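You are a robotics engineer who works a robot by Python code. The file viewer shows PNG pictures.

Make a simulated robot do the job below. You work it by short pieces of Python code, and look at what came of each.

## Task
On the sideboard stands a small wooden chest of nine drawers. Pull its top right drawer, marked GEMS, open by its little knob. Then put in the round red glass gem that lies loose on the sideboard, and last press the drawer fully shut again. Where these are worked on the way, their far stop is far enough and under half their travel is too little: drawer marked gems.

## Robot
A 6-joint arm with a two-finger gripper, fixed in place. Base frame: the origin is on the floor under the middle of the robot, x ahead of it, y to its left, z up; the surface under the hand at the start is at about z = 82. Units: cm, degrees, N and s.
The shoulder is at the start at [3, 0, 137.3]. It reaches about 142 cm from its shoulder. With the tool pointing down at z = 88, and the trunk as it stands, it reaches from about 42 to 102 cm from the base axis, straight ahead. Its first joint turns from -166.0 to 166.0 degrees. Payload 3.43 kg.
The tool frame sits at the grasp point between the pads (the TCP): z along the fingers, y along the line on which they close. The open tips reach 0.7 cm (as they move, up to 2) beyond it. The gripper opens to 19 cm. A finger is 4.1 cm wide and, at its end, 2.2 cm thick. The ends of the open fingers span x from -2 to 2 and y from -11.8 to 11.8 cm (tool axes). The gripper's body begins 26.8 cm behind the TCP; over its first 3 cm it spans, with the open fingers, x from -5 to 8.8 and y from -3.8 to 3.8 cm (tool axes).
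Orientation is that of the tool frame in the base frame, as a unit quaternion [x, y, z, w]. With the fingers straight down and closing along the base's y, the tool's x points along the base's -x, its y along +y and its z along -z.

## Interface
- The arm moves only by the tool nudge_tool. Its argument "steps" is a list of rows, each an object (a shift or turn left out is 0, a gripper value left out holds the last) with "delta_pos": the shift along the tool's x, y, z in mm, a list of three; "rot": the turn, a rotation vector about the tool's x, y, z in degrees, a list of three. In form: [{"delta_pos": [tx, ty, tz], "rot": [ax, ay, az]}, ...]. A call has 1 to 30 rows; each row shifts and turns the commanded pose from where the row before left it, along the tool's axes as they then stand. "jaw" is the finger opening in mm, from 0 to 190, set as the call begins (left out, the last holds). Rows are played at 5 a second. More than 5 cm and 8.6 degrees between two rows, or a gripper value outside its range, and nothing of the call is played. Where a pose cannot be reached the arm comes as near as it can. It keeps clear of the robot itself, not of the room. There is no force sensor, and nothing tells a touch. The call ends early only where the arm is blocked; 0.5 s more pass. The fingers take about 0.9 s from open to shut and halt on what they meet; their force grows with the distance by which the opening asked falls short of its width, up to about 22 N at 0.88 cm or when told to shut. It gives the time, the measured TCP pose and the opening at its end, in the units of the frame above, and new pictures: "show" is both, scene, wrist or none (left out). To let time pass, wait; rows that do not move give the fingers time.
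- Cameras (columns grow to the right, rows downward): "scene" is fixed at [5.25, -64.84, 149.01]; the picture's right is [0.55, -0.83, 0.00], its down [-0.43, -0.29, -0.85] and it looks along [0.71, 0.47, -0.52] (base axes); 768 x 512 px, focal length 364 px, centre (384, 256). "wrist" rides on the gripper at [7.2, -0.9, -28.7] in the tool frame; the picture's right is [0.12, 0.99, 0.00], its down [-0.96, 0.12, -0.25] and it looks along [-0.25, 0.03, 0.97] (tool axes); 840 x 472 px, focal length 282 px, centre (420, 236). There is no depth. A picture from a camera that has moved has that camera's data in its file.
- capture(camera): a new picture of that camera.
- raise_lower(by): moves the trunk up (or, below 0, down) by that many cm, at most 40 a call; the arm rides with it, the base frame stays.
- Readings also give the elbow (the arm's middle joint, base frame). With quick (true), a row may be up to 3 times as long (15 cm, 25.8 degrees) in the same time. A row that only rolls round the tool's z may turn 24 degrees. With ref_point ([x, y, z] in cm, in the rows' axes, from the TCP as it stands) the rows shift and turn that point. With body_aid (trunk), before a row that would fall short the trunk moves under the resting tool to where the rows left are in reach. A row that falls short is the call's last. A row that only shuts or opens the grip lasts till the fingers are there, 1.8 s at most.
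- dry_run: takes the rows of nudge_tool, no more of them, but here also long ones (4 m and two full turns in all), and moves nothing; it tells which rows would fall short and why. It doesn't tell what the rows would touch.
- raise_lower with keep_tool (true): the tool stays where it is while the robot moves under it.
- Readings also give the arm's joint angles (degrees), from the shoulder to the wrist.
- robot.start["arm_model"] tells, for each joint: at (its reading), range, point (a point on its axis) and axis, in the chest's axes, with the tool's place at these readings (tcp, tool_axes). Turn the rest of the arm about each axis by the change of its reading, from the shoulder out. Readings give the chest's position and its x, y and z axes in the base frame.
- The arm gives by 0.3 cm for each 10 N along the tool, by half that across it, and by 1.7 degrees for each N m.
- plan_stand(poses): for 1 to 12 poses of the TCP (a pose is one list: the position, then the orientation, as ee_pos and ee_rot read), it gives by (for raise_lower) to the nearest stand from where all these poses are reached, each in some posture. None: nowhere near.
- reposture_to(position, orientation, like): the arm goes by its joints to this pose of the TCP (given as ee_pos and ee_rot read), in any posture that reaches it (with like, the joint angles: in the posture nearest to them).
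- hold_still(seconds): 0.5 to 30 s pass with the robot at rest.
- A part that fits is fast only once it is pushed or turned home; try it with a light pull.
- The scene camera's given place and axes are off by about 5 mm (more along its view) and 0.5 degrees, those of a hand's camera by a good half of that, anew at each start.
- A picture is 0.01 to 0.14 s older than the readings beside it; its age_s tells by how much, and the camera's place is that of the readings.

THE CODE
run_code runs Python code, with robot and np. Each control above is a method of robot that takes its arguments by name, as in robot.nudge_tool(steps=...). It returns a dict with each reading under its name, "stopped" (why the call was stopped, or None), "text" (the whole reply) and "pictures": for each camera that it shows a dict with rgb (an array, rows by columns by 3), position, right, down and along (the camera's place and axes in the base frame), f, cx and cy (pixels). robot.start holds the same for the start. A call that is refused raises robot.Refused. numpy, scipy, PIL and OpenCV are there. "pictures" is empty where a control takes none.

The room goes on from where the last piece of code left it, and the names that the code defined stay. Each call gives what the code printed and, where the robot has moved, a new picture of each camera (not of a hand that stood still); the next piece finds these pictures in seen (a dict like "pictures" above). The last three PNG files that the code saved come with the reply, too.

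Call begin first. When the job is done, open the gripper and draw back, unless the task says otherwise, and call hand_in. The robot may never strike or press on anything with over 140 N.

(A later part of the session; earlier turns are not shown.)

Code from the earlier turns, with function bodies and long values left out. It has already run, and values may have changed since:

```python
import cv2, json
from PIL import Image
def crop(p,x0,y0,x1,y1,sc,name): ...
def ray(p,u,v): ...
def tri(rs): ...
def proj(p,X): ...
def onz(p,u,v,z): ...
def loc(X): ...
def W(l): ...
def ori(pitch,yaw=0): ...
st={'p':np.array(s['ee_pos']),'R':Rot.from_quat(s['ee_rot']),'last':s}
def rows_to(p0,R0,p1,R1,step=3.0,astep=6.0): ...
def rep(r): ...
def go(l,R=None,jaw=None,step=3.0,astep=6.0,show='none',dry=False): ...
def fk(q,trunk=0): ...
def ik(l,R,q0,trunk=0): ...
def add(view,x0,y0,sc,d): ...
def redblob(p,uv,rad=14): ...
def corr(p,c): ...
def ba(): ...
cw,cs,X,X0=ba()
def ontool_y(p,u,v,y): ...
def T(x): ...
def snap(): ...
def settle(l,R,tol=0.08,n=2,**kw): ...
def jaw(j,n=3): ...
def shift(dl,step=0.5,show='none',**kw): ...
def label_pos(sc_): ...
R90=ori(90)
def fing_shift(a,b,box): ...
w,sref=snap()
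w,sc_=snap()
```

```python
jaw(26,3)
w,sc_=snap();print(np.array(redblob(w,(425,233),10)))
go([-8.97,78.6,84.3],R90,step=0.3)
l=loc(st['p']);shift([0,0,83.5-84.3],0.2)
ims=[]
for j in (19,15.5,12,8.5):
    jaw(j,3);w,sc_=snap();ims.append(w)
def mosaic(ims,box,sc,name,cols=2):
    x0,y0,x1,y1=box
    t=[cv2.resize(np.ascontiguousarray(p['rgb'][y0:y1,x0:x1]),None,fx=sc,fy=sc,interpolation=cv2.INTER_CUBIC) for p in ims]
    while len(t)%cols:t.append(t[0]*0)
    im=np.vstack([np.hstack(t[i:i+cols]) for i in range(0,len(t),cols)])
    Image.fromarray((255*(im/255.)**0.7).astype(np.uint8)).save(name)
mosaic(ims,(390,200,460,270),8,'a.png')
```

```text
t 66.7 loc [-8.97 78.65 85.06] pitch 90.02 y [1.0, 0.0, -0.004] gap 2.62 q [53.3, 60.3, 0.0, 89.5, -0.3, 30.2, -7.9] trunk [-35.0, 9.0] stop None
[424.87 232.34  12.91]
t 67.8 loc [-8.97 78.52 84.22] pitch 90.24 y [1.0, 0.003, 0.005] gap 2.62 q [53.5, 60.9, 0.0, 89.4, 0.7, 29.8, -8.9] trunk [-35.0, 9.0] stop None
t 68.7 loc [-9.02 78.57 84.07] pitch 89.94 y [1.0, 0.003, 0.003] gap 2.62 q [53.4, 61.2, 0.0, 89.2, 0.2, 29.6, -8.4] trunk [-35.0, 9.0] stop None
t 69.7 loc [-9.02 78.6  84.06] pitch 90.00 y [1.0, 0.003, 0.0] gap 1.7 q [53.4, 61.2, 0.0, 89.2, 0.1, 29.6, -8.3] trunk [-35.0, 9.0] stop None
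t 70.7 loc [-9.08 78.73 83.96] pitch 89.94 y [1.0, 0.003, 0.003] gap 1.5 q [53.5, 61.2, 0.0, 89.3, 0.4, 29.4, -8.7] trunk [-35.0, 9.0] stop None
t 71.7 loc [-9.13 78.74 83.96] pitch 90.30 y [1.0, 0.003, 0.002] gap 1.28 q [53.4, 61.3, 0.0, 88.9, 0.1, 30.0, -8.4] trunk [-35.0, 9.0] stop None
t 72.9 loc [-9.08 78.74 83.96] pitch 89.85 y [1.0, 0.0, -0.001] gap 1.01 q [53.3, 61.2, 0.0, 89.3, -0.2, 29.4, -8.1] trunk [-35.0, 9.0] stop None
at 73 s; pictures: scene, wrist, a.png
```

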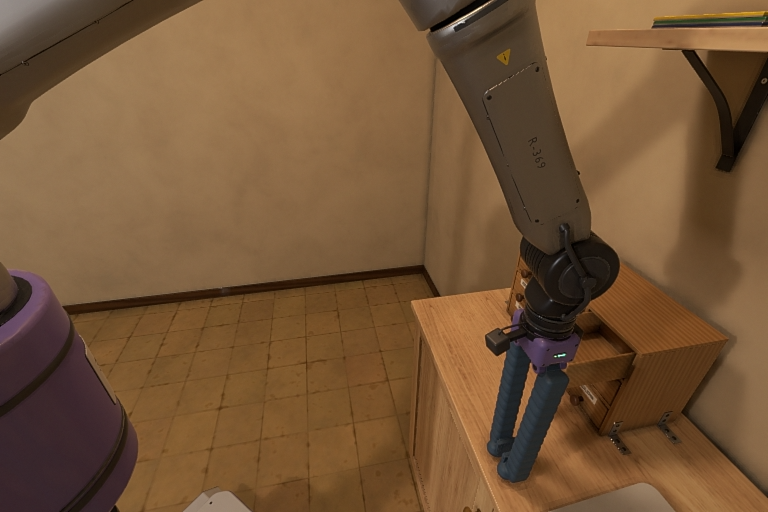

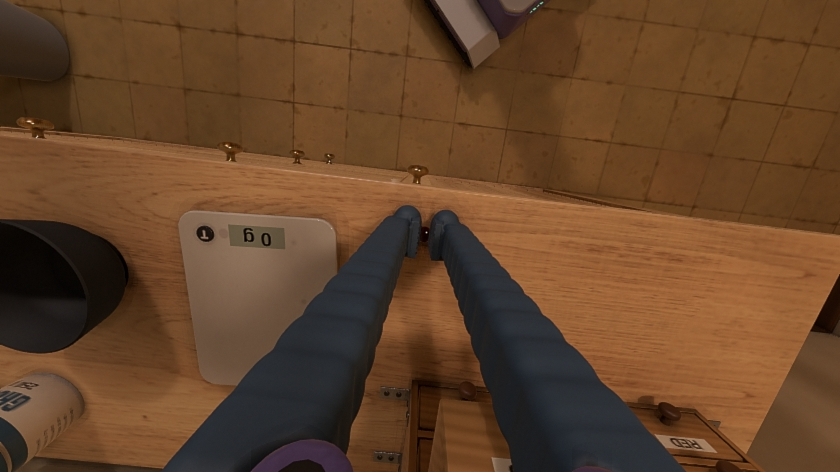

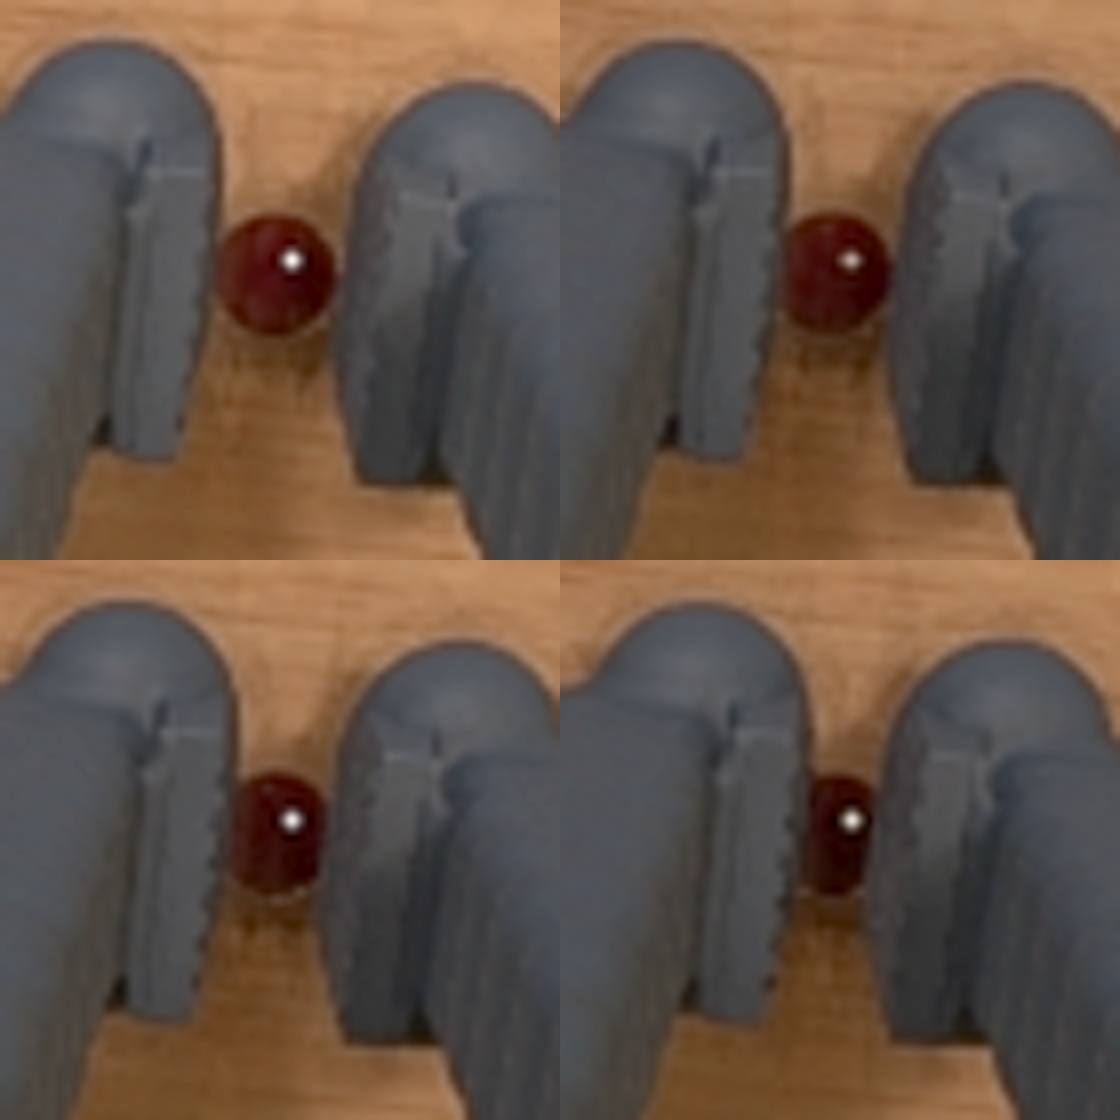

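```python
ims=[w]
for d in (0.6,0.6,1.0):
    shift([0,0,d],0.1);w,sc_=snap();ims.append(w);print(np.array(redblob(w,(425,233),9)))
mosaic(ims,(390,200,460,270),8,'a.png')
crop(sc_,470,410,560,500,11,'c.png')
```

```text
t 74.3 loc [-9.11 78.62 84.23] pitch 89.96 y [1.0, 0.0, -0.002] gap 0.68 q [53.3, 61.0, 0.0, 89.4, -0.2, 29.6, -8.0] trunk [-35.0, 9.0] stop None
[424.43 234.67   9.77]
t 75.5 loc [-9.07 78.45 84.69] pitch 89.88 y [1.0, 0.0, 0.005] gap 0.81 q [53.6, 60.5, 0.0, 89.6, 0.8, 29.8, -9.2] trunk [-35.0, 9.0] stop None
[425.04 233.16  10.28]
t 77.8 loc [-9.04 78.42 85.65] pitch 89.88 y [1.0, 0.0, 0.005] gap 0.81 q [53.6, 59.7, 0.0, 89.8, 0.7, 30.4, -9.1] trunk [-35.0, 9.0] stop None
[425.39 231.4    9.44]
at 78 s; pictures: scene, wrist, a.png, c.png
```

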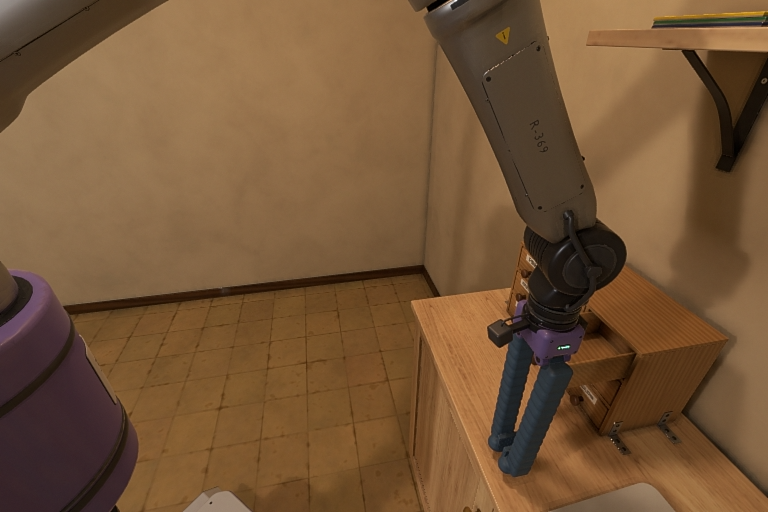

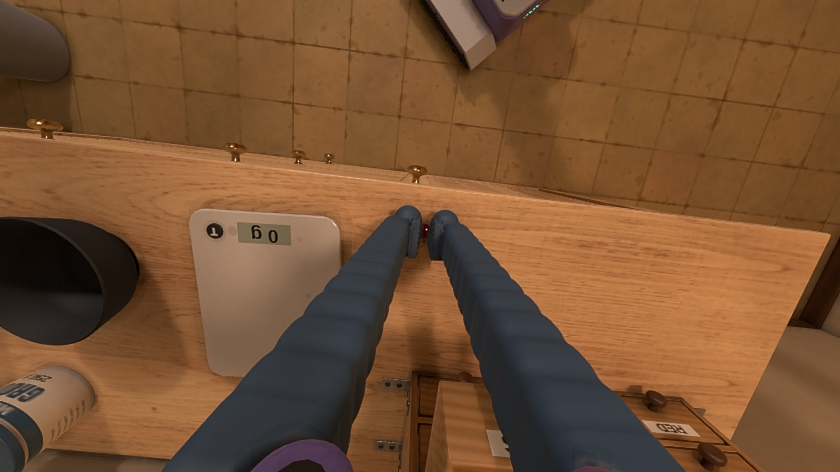

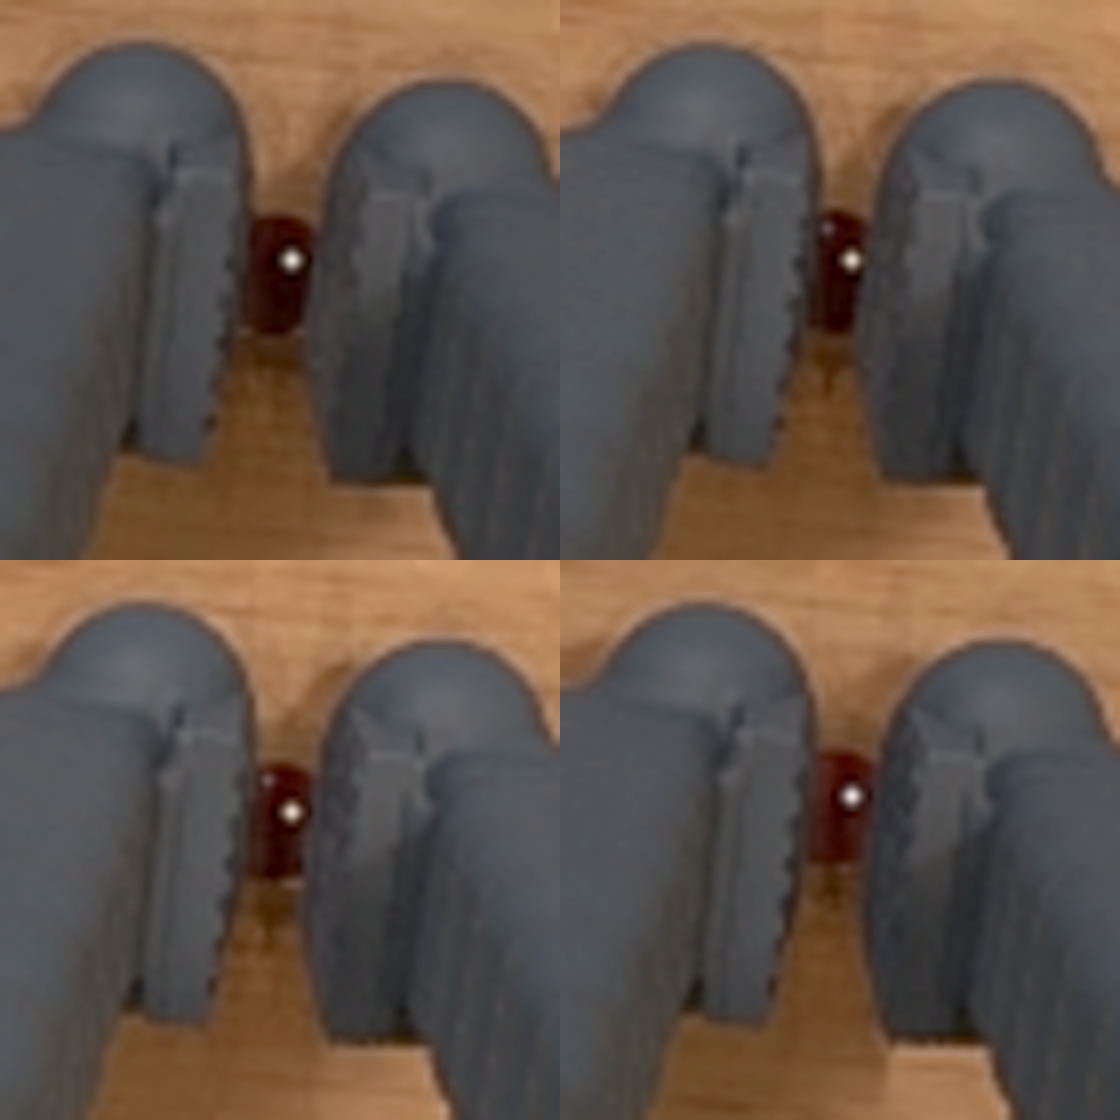

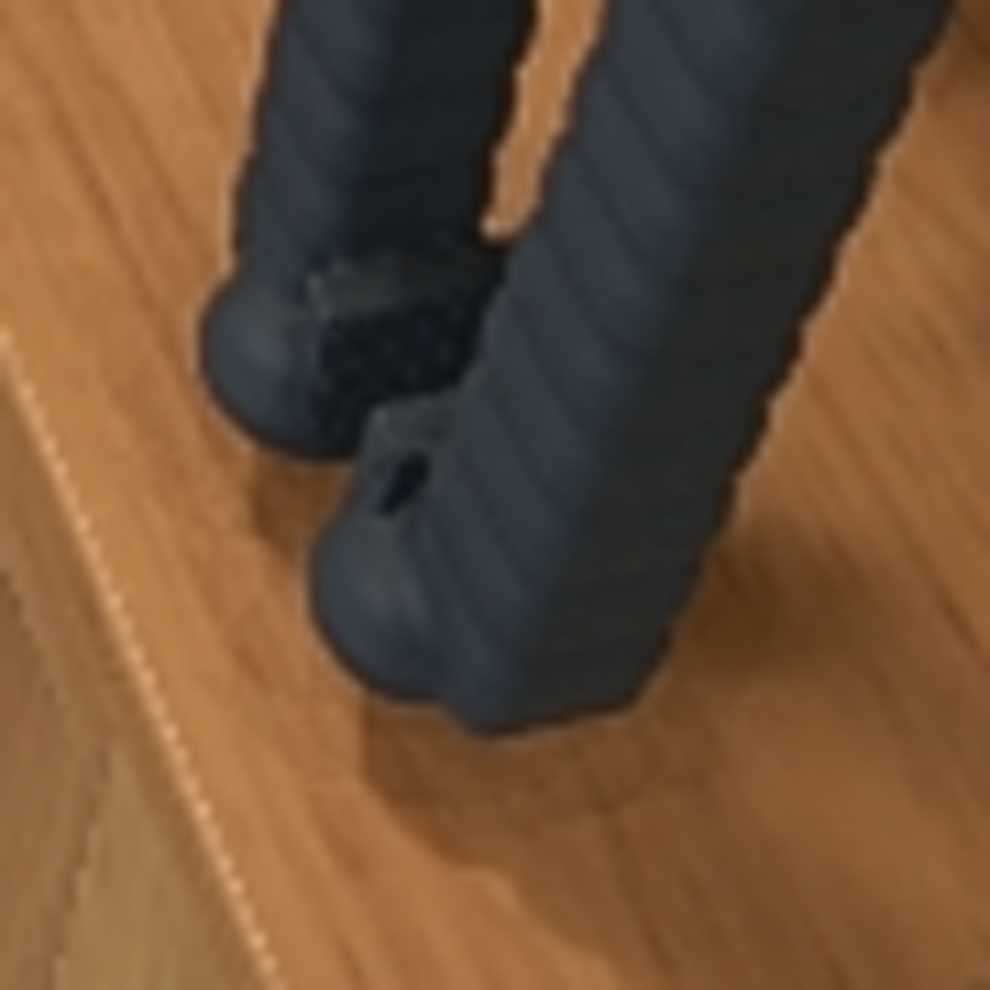

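```python
jaw(32,3)
go([-9.05,78.6,84.3],R90,step=0.4)
shift([0,0,-0.3],0.15)
ims=[];w,_=snap();ims.append(w);print(np.array(redblob(w,(425,234),10)))
shift([1.6,0,0],0.15)
w,_=snap();ims.append(w)
def gem_at(w,guess,z=82.45,rad=12):
    Wc=corr(w,cw);b=redblob(w,proj(Wc,W(guess)),rad);return loc(onz(Wc,b[0],b[1],z)),np.array(b)
shift([-0.8,0,0],0.15)
w,_=snap();ims.append(w)
print(gem_at(ims[0],[-9,78.6,82.45]),gem_at(w,[-8.4,78.6,82.45]))
mosaic(ims,(390,200,460,270),8,'a.png')
```

```text
t 78.7 loc [-9.02 78.5  85.62] pitch 89.98 y [1.0, 0.0, 0.004] gap 3.18 q [53.5, 59.7, 0.0, 89.7, 0.7, 30.5, -9.0] trunk [-35.0, 9.0] stop None
t 80.0 loc [-9.11 78.6  84.31] pitch 90.17 y [1.0, 0.003, -0.003] gap 3.18 q [53.3, 60.9, 0.0, 89.1, -0.3, 30.1, -8.0] trunk [-35.0, 9.0] stop None
t 80.6 loc [-9.11 78.7  84.12] pitch 90.17 y [1.0, 0.003, -0.003] gap 3.18 q [53.2, 61.1, 0.0, 89.0, -0.3, 30.0, -7.9] trunk [-35.0, 9.0] stop None
[424.93 233.65  14.41]
t 83.1 loc [-7.52 78.68 84.14] pitch 90.17 y [1.0, 0.003, -0.003] gap 3.18 q [52.1, 61.0, 0.0, 89.4, -0.5, 29.7, -6.6] trunk [-35.0, 9.0] stop None
t 84.5 loc [-8.26 78.77 84.19] pitch 90.21 y [1.0, 0.003, -0.002] gap 3.18 q [52.6, 61.1, 0.0, 89.2, -0.3, 29.8, -7.3] trunk [-35.0, 9.0] stop None
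(array([-9.22, 78.44, 82.45]), array([424.72, 233.55,  15.22])) (array([-8.79, 78.57, 82.45]), array([419.58, 233.32,  15.22]))
at 85 s; pictures: scene, wrist, a.png
```

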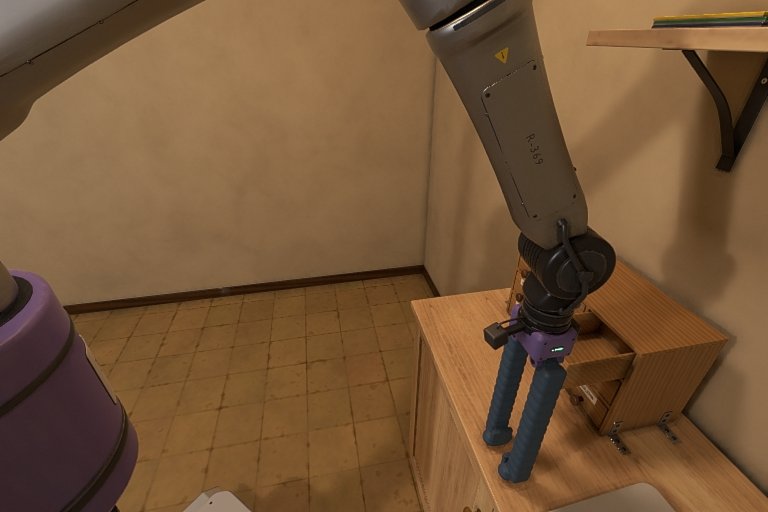

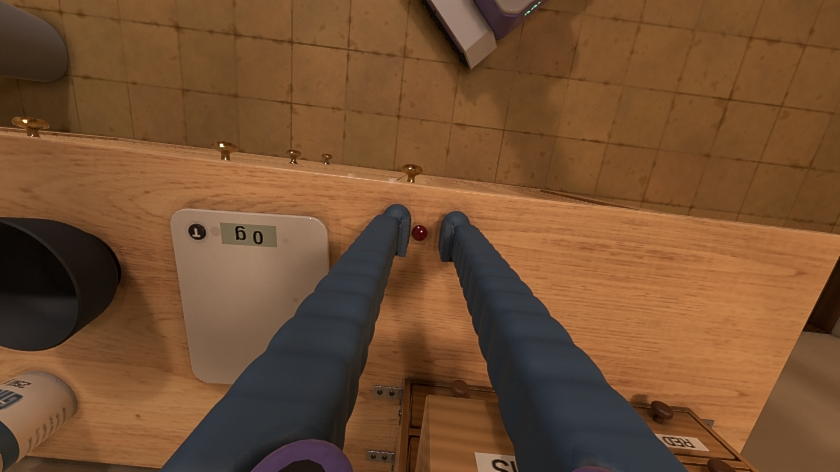

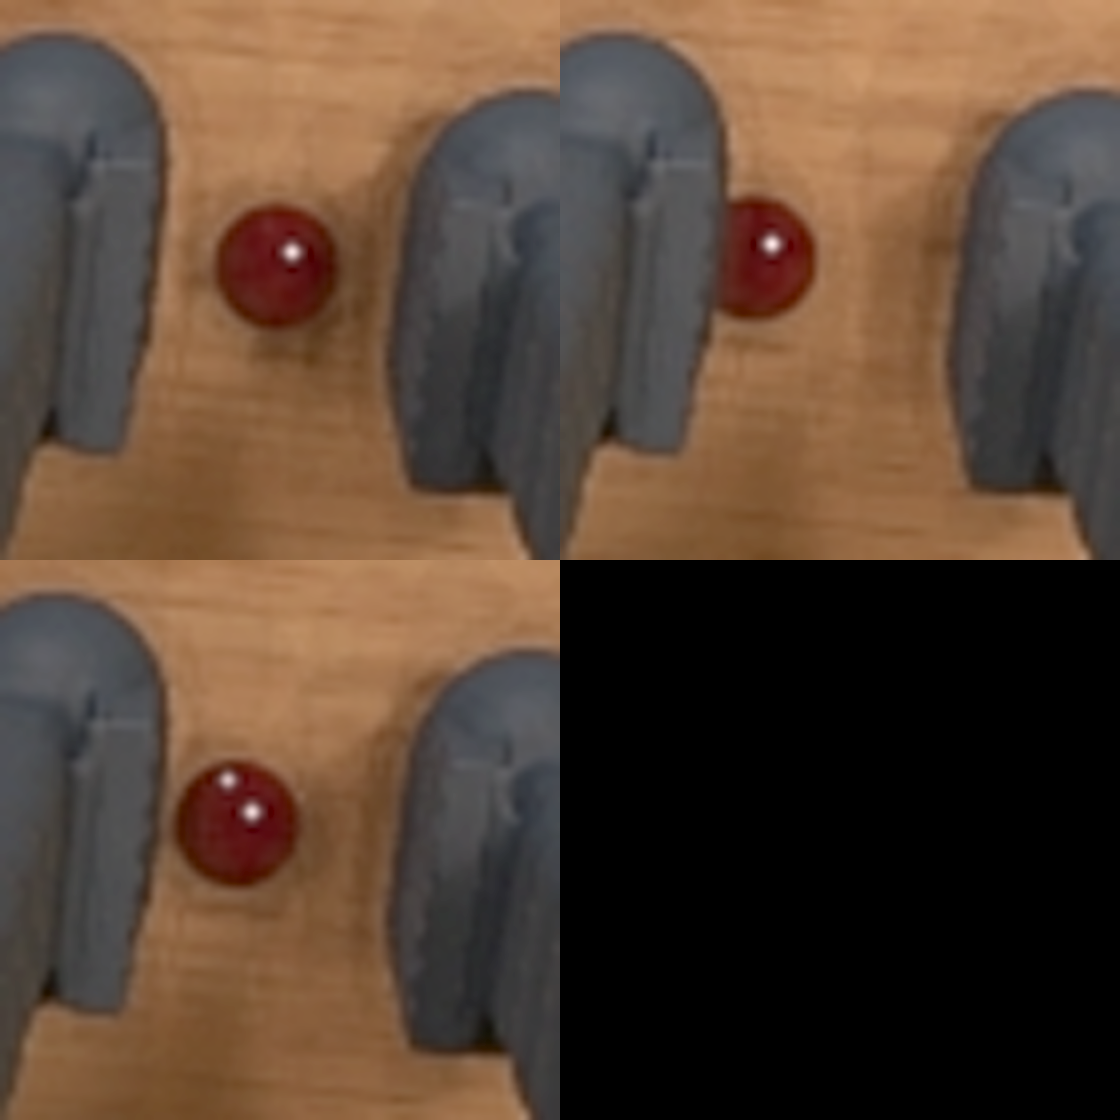

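```python
G=np.array([-8.75,78.57,82.45])
go([-8.75,78.2,90],R90,step=1.5)
Ry=ori(90,-8.1);go([-8.6,77.0,90],Ry)
R40=ori(40,-8.1)
go([-8.6,77.0,90],R40,dry=True,astep=4)
go([-8.6,77.0,90],R40,astep=4)
# place the lower corner of the tip (tool x=1.5, z=1.0) over the gem
off=R40.apply([1.35,0,0.7]);tl=G-loc(off);tl[2]=85.8;print(tl)
go(tl,R40,step=1);settle(tl,R40,tol=0.15)
w,sc_=snap()
crop(w,365,170,485,290,9,'a.png')
crop(sc_,460,410,550,500,11,'b.png')
```

```text
t 85.8 loc [-8.65 78.01 89.96] pitch 90.06 y [1.0, 0.003, -0.003] gap 3.18 q [53.1, 55.9, 0.0, 91.6, -0.3, 32.5, -7.8] trunk [-35.0, 9.0] stop None
t 86.6 loc [-8.75 77.   89.95] pitch 89.86 y [0.991, 0.134, 0.005] gap 3.18 q [53.4, 55.2, 0.0, 93.5, 0.6, 31.2, -1.2] trunk [-35.0, 9.0] stop None
every row is in reach
t 89.7 loc [-8.52 77.11 89.86] pitch 40.48 y [0.99, 0.144, -0.003] gap 3.18 q [53.0, 63.1, 0.0, 134.9, 0.3, -67.9, -0.1] trunk [-35.0, 9.0] stop None
[-8.8 78.9 85.8]
t 91.0 loc [-8.62 78.99 85.88] pitch 39.98 y [0.99, 0.142, 0.005] gap 3.18 q [53.1, 67.5, 0.0, 130.1, -0.1, -67.7, 0.4] trunk [-35.0, 9.0] stop None
t 91.5 loc [-8.99 78.78 85.78] pitch 40.10 y [0.991, 0.134, -0.005] gap 3.18 q [53.5, 67.6, 0.0, 130.1, -0.5, -67.8, -0.5] trunk [-35.0, 9.0] stop None
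t 92.1 loc [-8.81 78.96 85.85] pitch 40.55 y [0.99, 0.142, 0.005] gap 3.18 q [53.2, 67.2, 0.0, 129.9, -0.2, -66.8, 0.4] trunk [-35.0, 9.0] stop None
at 92 s; pictures: scene, wrist, a.png, b.png
```

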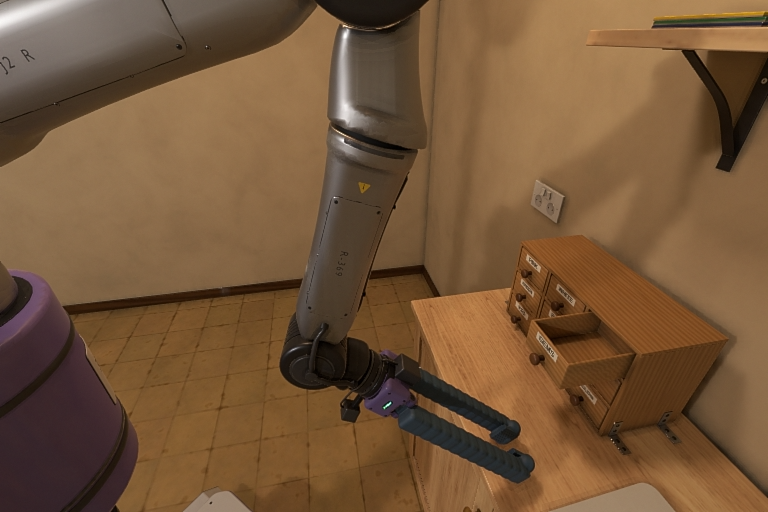

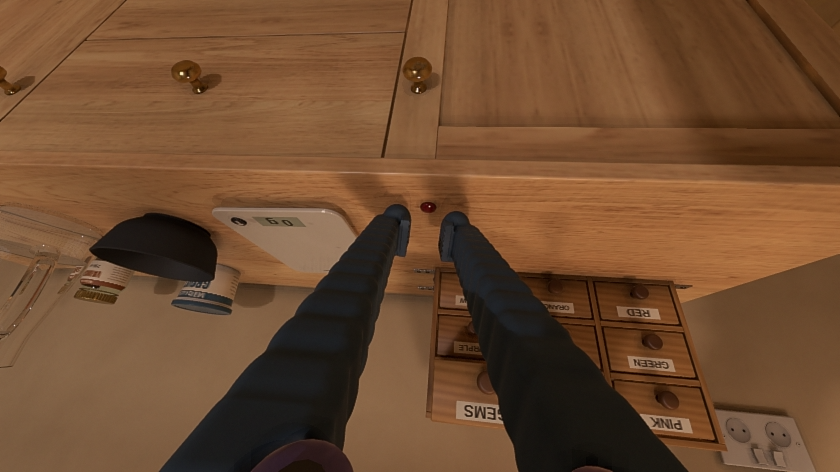

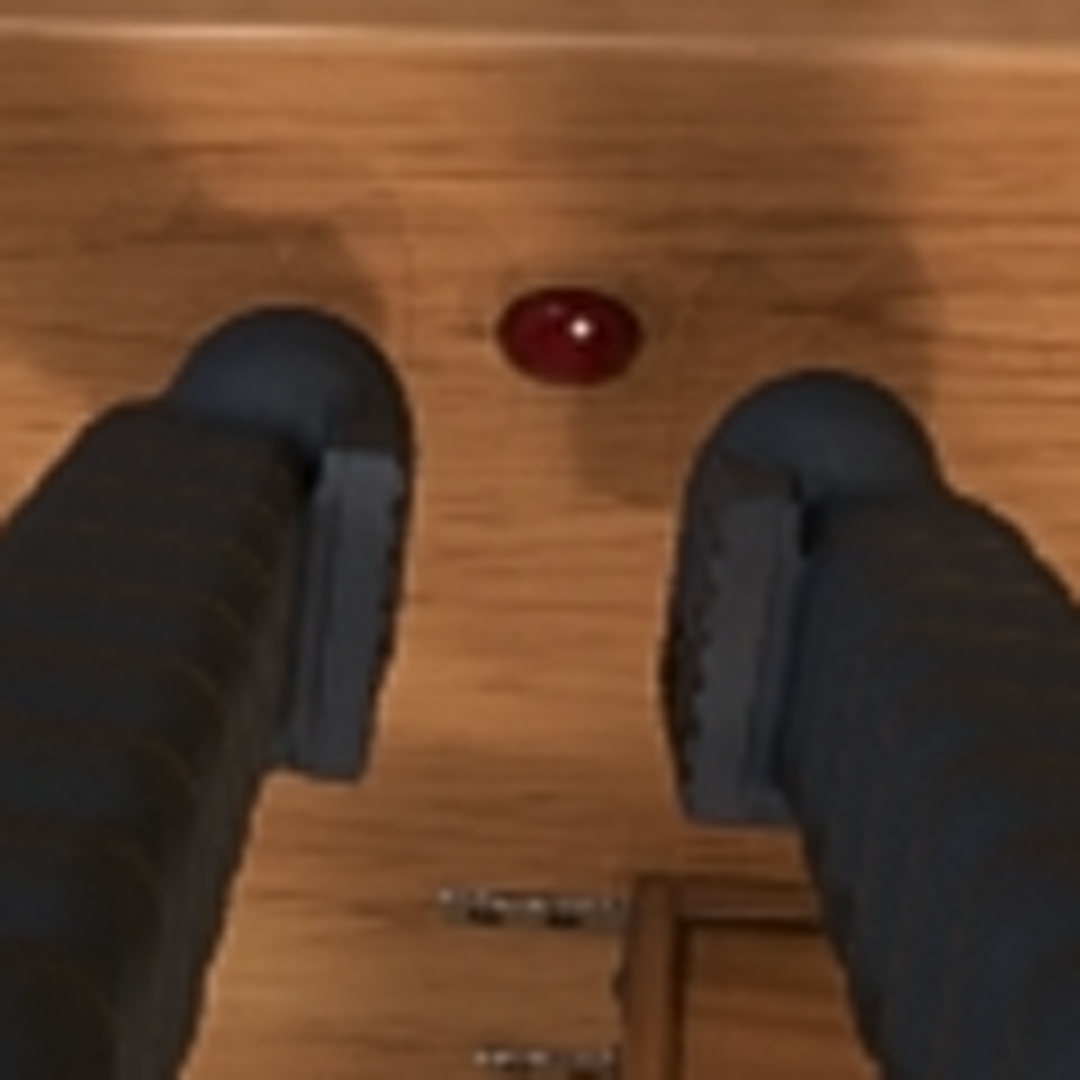

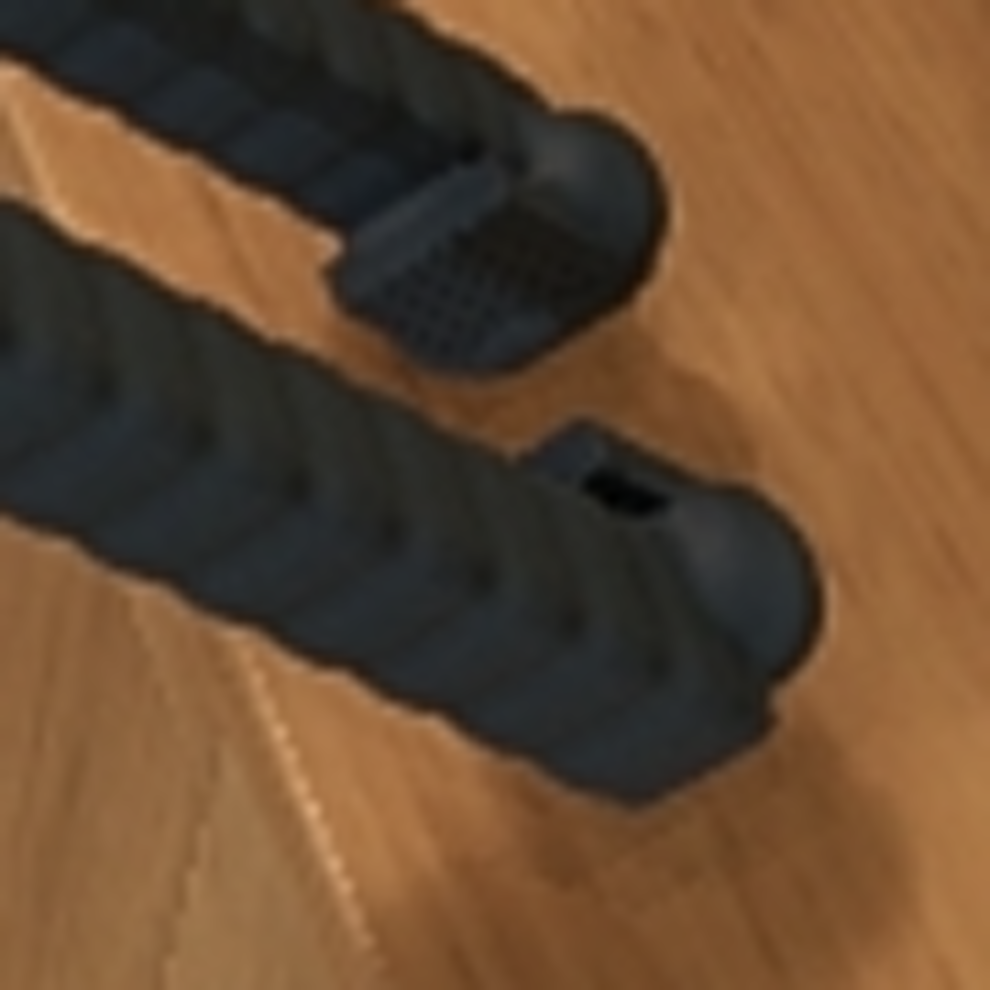

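```python
zc=85.8
for i in range(7):
    z0=st['p'][2];shift([0,0,-0.25],0.125);zc-=0.25
    w,sc_=snap();print('  cmd',round(zc,2),np.array(redblob(w,(428,211),12)))
    if st['p'][2]-zc>0.28:break
crop(w,365,170,485,290,9,'a.png')
crop(sc_,460,410,550,500,11,'b.png')
```

```text
t 92.9 loc [-8.77 78.93 85.48] pitch 40.68 y [0.99, 0.144, 0.005] gap 3.18 q [53.2, 67.5, 0.0, 129.7, -0.2, -66.9, 0.3] trunk [-35.0, 9.0] stop None
  cmd 85.55 [428.   209.31  13.01]
t 93.7 loc [-8.82 78.98 85.26] pitch 40.68 y [0.99, 0.144, 0.005] gap 3.18 q [53.2, 67.8, 0.0, 129.6, -0.2, -67.0, 0.3] trunk [-35.0, 9.0] stop None
  cmd 85.3 [427.82 211.48  12.91]
t 94.5 loc [-8.75 79.05 84.95] pitch 40.68 y [0.99, 0.144, 0.005] gap 3.18 q [53.2, 68.1, 0.0, 129.4, -0.2, -67.1, 0.3] trunk [-35.0, 9.0] stop None
  cmd 85.05 [428.02 213.33  13.01]
t 95.2 loc [-8.72 78.98 84.81] pitch 40.68 y [0.99, 0.144, 0.005] gap 3.18 q [53.2, 68.4, 0.0, 129.3, -0.2, -67.2, 0.3] trunk [-35.0, 9.0] stop None
  cmd 84.8 [427.29 215.44  12.87]
t 95.8 loc [-8.74 78.73 84.62] pitch 40.74 y [0.989, 0.145, 0.003] gap 3.14 q [53.2, 68.5, 0.0, 129.3, -0.2, -67.4, 0.3] trunk [-35.0, 9.0] stop None
  cmd 84.55 [427.81 216.27  13.01]
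t 96.3 loc [-8.74 78.73 84.61] pitch 40.58 y [0.99, 0.144, 0.001] gap 3.14 q [53.2, 68.6, 0.0, 129.2, -0.1, -67.5, 0.2] trunk [-35.0, 9.0] stop None
  cmd 84.3 [427.74 216.45  12.91]
at 96 s; pictures: scene, wrist, a.png, b.png
```

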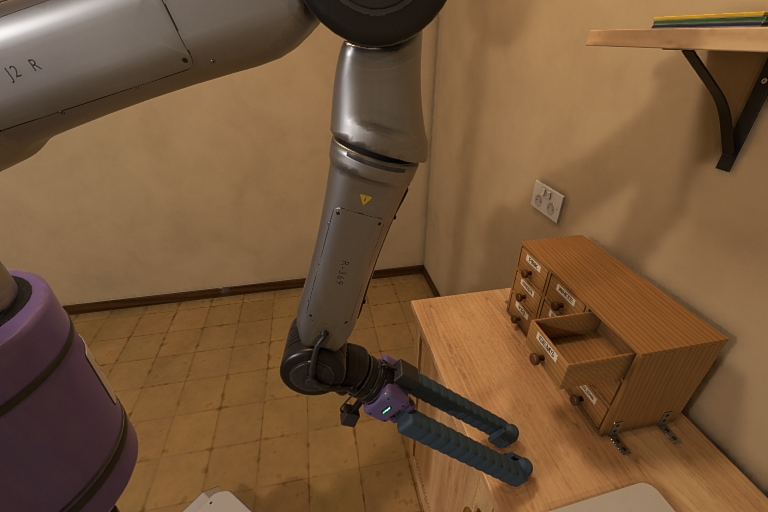

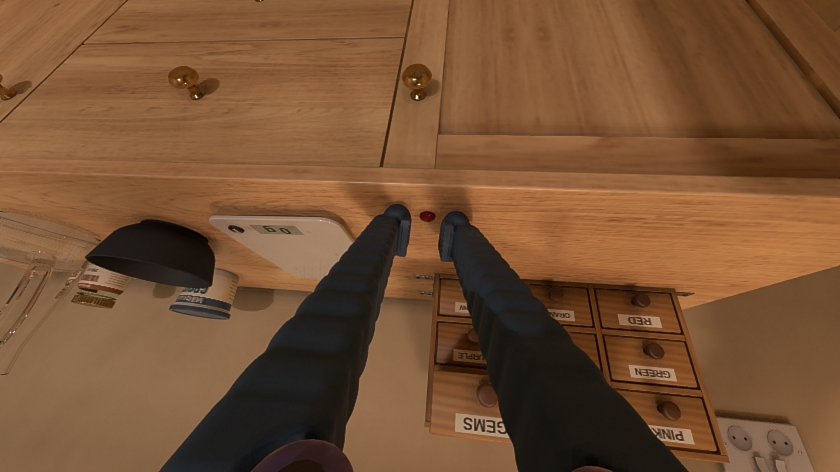

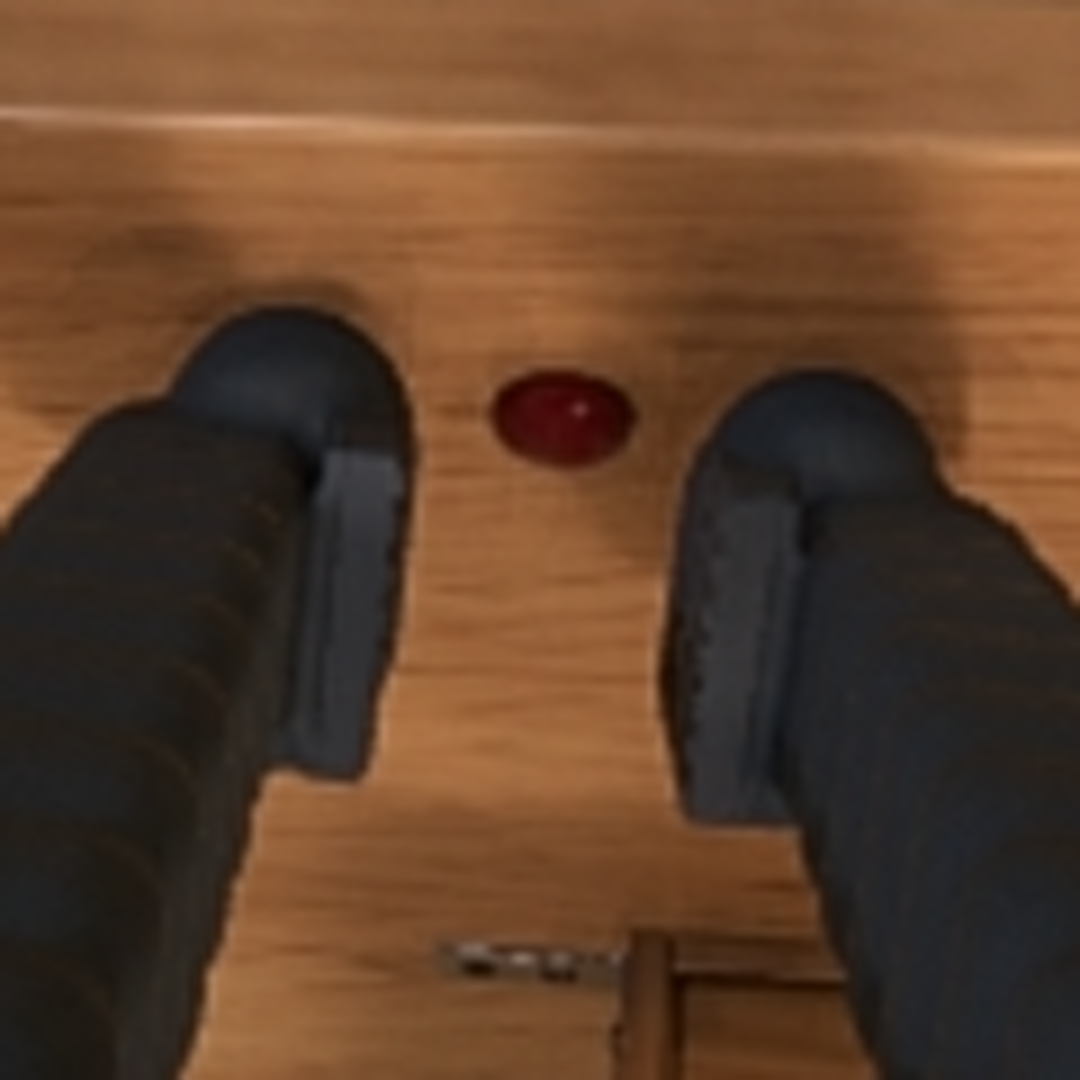

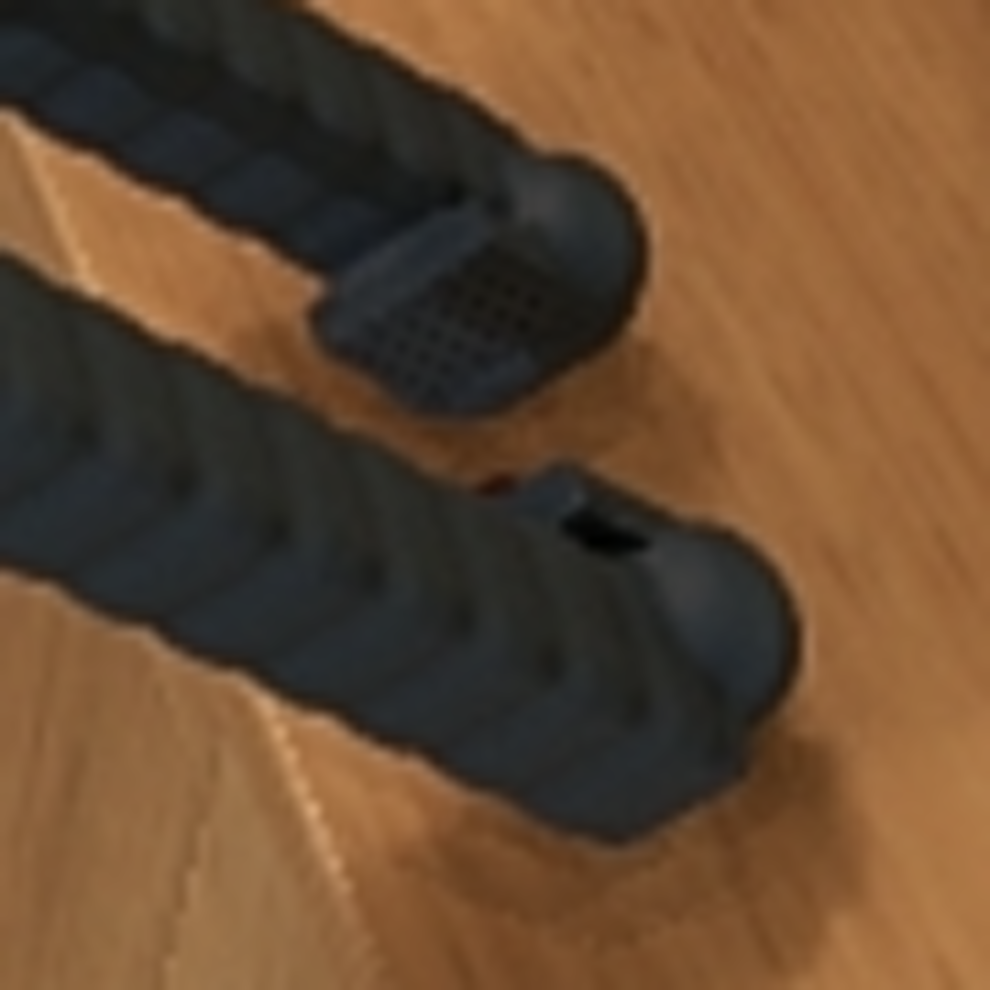

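```python
shift([0,0,0.4],0.2)
ims=[];w,_=snap();ims.append(w)
yl=loc(st['R'].apply([0,1,0]));yl[2]=0
shift(-1.3*yl,0.13)
w,_=snap();ims.append(w)
shift(1.0*yl,0.2)
w,_=snap();ims.append(w)
mosaic(ims,(390,180,460,250),8,'a.png')
print(gem_at(w,[-8.9,78.6,82.45]))
```

```text
t 97.0 loc [-8.8  78.74 84.63] pitch 40.82 y [0.99, 0.144, 0.004] gap 3.21 q [53.3, 68.4, 0.0, 129.3, -0.2, -67.3, 0.2] trunk [-35.0, 9.0] stop None
t 99.2 loc [-10.03  78.68  84.67] pitch 40.68 y [0.99, 0.144, 0.005] gap 3.21 q [54.8, 68.4, 0.0, 129.3, -1.5, -67.3, -0.2] trunk [-35.0, 9.0] stop None
t 100.4 loc [-9.03 78.79 84.72] pitch 40.64 y [0.989, 0.145, 0.004] gap 3.21 q [53.6, 68.4, 0.0, 129.3, -0.5, -67.2, 0.2] trunk [-35.0, 9.0] stop None
(array([-8.97, 77.81, 82.45]), array([428.92, 215.73,  12.87]))
at 100 s; pictures: scene, wrist, a.png
```

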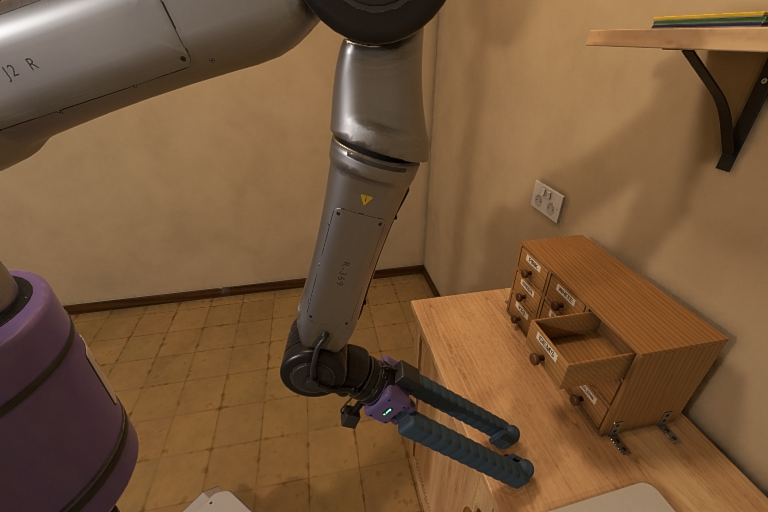

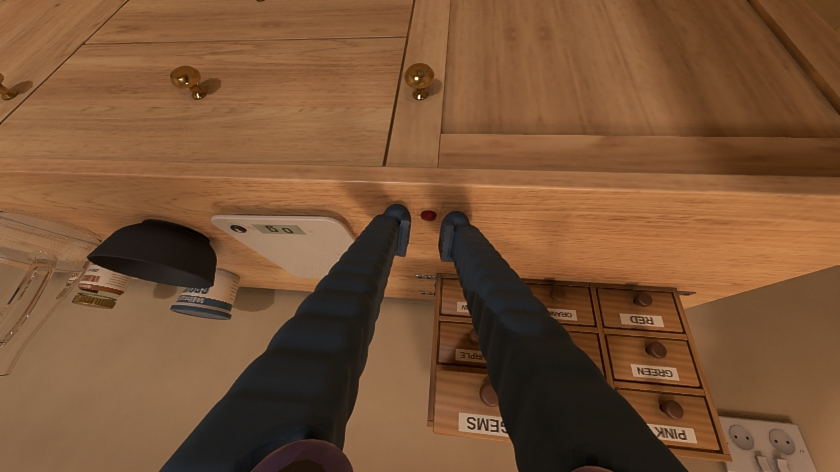

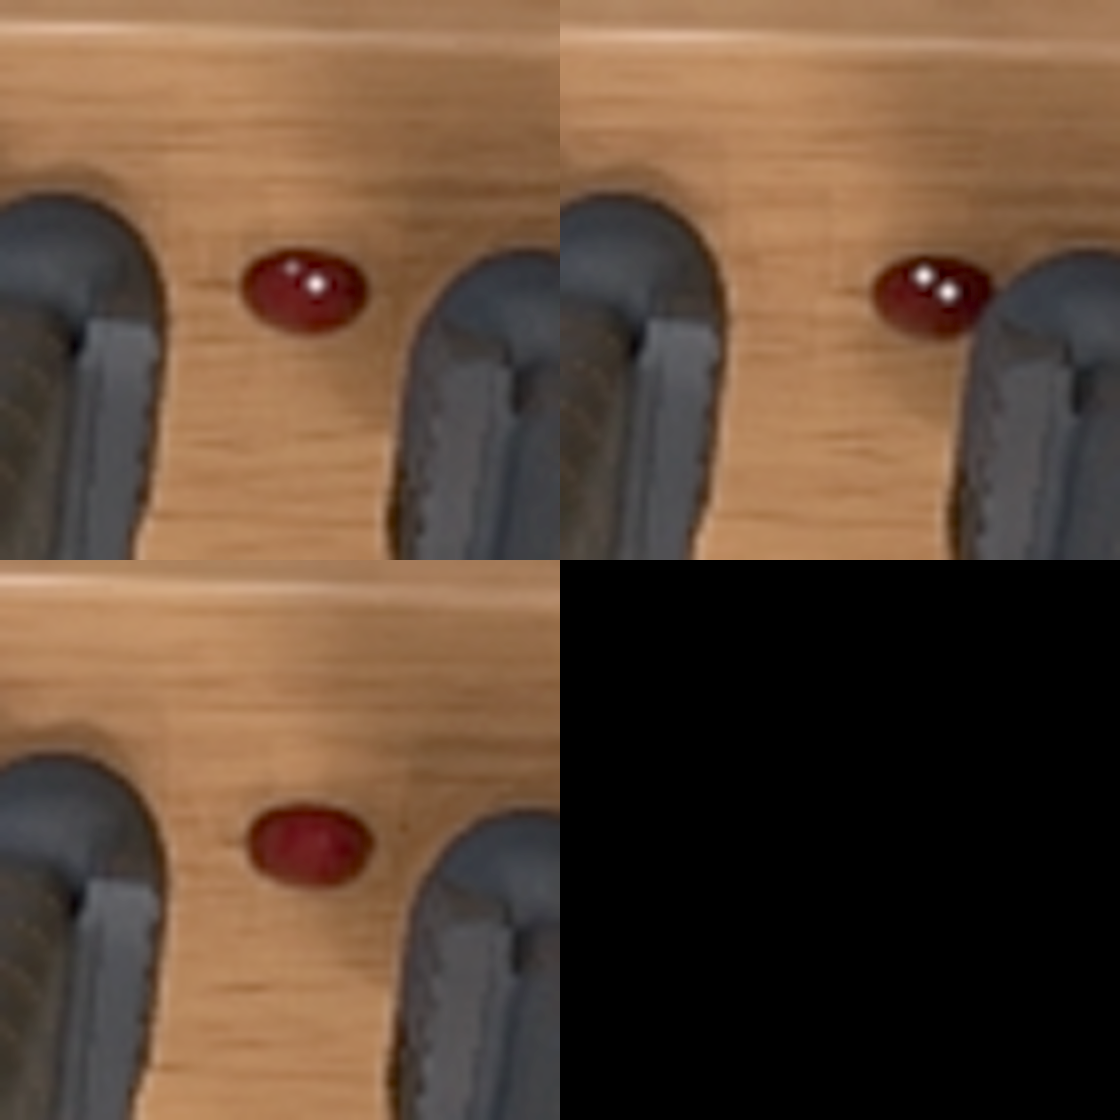

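```python
shift([0,0,5],1.0)
for tr in (-20,-35):
  for yaw in (-8,-25,-40,-50,-60,25,40):
    for pit in (0,-4):
        R=ori(pit,yaw);l=np.array([-9,78.0,84.5])+loc(R.apply([0,0,1.3]))
        q,e=ik(l,R,np.array([50,60,0,135,0,-100,0.]),tr)
        print(tr,yaw,pit,q.round(0),round(e,2),'elbow',loc(fk(q,tr)[2][3]).round(0),'wrist',loc(fk(q,tr)[2][5]).round(0))
```

```text
t 101.8 loc [-8.98 78.88 89.75] pitch 40.85 y [0.99, 0.143, 0.006] gap 3.21 q [53.5, 62.6, 0.0, 132.5, -0.5, -64.6, 0.2] trunk [-35.0, 9.0] stop None
-20 -8 0 [  54.   80.    0.  134.   -1. -124.   -0.] 0.0 elbow [ -7.  58. 123.] wrist [-3. 38. 85.]
-20 -8 -4 [  54.   83.   -0.  131.   -1. -128.   -1.] 0.0 elbow [ -7.  59. 120.] wrist [-3. 38. 82.]
-20 -25 0 [  36.   79.   -0.  130.   37. -114.   17.] 0.0 elbow [ 10.  58. 124.] wrist [ 8. 42. 84.]
-20 -25 -4 [  37.   81.    0.  128.   38. -118.   18.] 0.0 elbow [ 10.  59. 121.] wrist [ 8. 42. 82.]
-20 -40 0 [ 27.  76.   0. 122.  59. -99.  15.] 0.0 elbow [ 20.  56. 127.] wrist [17. 47. 84.]
-20 -40 -4 [  27.   79.    0.  120.   60. -103.   16.] 0.0 elbow [ 20.  56. 124.] wrist [17. 47. 82.]
-20 -50 0 [ 23.  75.  -0. 114.  72. -93.   9.] 0.0 elbow [ 23.  54. 128.] wrist [22. 52. 84.]
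-20 -50 -4 [ 24.  78.   0. 112.  72. -97.   9.] 0.0 elbow [ 23.  55. 125.] wrist [22. 52. 82.]
-20 -60 0 [ 22.  75.   0. 105.  83. -90.   0.] 0.0 elbow [ 24.  54. 128.] wrist [26. 58. 84.]
-20 -60 -4 [ 22.  78.   0. 103.  83. -94.   1.] 0.0 elbow [ 24.  54. 125.] wrist [26. 58. 82.]
-20 25 0 [ 80.  76.   0. 121. -62. -98. -15.] 0.0 elbow [-31.  48. 127.] wrist [-26.  42.  85.]
-20 25 -4 [  80.   79.   -0.  118.  -63. -102.  -15.] 0.0 elbow [-31.  48. 124.] wrist [-26.  42.  82.]
-20 40 0 [ 84.  75.  -0. 108. -79. -91.  -3.] 0.0 elbow [-34.  46. 128.] wrist [-35.  47.  85.]
-20 40 -4 [ 84.  78.   0. 106. -80. -95.  -4.] 0.0 elbow [-34.  46. 125.] wrist [-35.  47.  82.]
-35 -8 0 [  54.   63.    0.  145.   -1. -118.   -0.] 0.0 elbow [ -6.  54. 125.] wrist [-3. 38. 84.]
-35 -8 -4 [  54.   66.   -0.  144.   -1. -124.   -0.] 0.0 elbow [ -6.  55. 121.] wrist [-3. 38. 82.]
-35 -25 0 [  36.   61.    0.  141.   36. -109.   13.] 0.0 elbow [ 10.  54. 126.] wrist [ 8. 42. 84.]
-35 -25 -4 [  37.   65.   -0.  140.   37. -114.   14.] 0.0 elbow [ 10.  55. 123.] wrist [ 8. 42. 82.]
-35 -40 0 [ 27.  59.   0. 132.  59. -96.  10.] 0.0 elbow [ 18.  51. 128.] wrist [17. 47. 84.]
-35 -40 -4 [  27.   63.   -0.  130.   59. -101.   11.] 0.0 elbow [ 18.  52. 125.] wrist [17. 47. 82.]
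-35 -50 0 [ 23.  59.   0. 123.  72. -91.   3.] 0.0 elbow [ 21.  50. 128.] wrist [22. 52. 84.]
-35 -50 -4 [ 24.  62.  -0. 122.  72. -95.   4.] 0.0 elbow [ 21.  51. 125.] wrist [22. 52. 82.]
-35 -60 0 [ 22.  60.  -0. 114.  83. -89.  -6.] 0.0 elbow [ 22.  50. 127.] wrist [26. 58. 85.]
-35 -60 -4 [ 22.  63.  -0. 113.  83. -93.  -4.] 0.0 elbow [ 23.  51. 124.] wrist [26. 58. 82.]
-35 25 0 [ 80.  59.  -0. 131. -61. -95.  -9.] 0.0 elbow [-28.  44. 128.] wrist [-26.  42.  85.]
-35 25 -4 [  80.   62.   -0.  129.  -62. -100.  -10.] 0.0 elbow [-28.  45. 125.] wrist [-26.  42.  82.]
-35 40 0 [ 84.  60.  -0. 117. -79. -89.   3.] 0.0 elbow [-31.  42. 127.] wrist [-35.  47.  84.]
-35 40 -4 [ 84.  63.  -0. 116. -79. -94.   1.] 0.0 elbow [-31.  43. 125.] wrist [-35.  47.  82.]
at 102 s; pictures: scene, wrist
```

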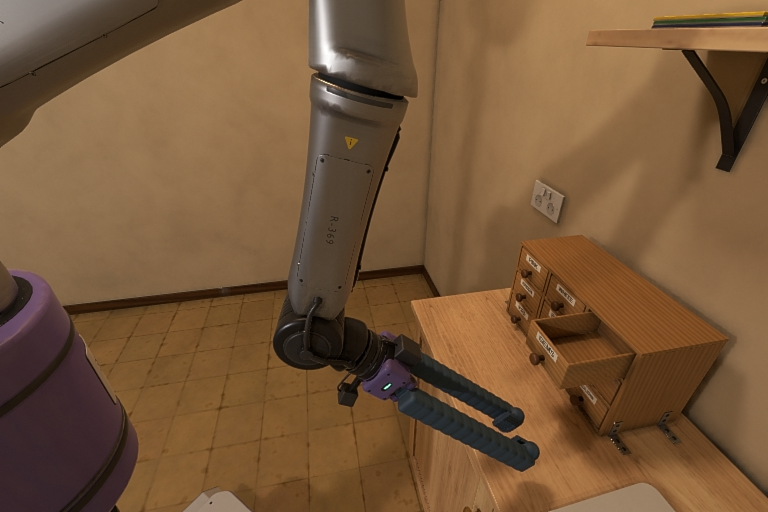

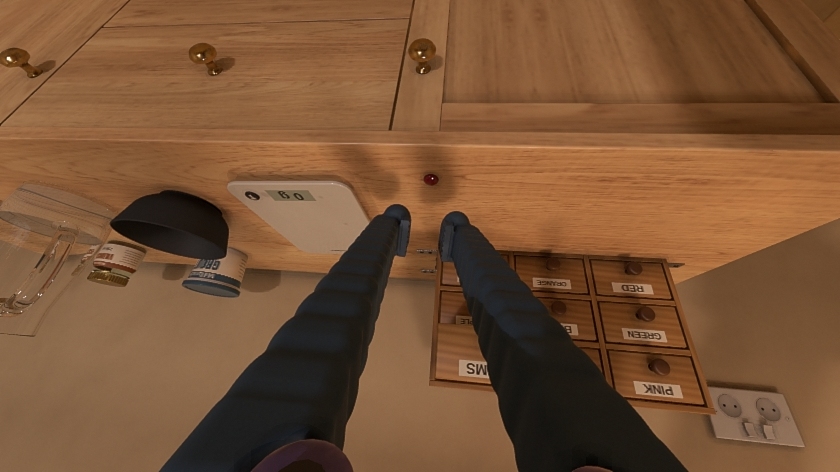

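```python
go([-8.6,77.0,90],ori(90,-8.1),astep=4)
RE=ori(90,-90)
go([-9,78.0,90],RE,jaw=40,astep=6)
settle([-9,78.0,90],RE,tol=0.15)
w,sc_=snap()
g,b=gem_at(w,[-9,78.5,82.45]);print(g,b)
crop(w,340,150,500,310,7,'a.png')
```

```text
t 104.9 loc [-8.6  76.82 90.03] pitch 89.93 y [0.99, 0.143, -0.004] gap 3.21 q [53.2, 55.2, 0.0, 93.7, -0.3, 30.9, 0.3] trunk [-35.0, 9.0] stop None
t 108.1 loc [-9.11 78.09 89.86] pitch 89.85 y [-0.003, 1.0, 0.003] gap 4.02 q [53.4, 56.0, 0.0, 91.7, -0.1, 32.0, 81.9] trunk [-35.0, 9.0] stop None
t 108.7 loc [-8.94 78.04 90.  ] pitch 89.74 y [-0.001, 1.0, 0.004] gap 4.02 q [53.3, 55.8, 0.0, 91.9, -0.1, 32.0, 81.9] trunk [-35.0, 9.0] stop None
[-8.66 78.81 82.45] [431.05 220.6   13.21]
at 109 s; pictures: scene, wrist, a.png
```

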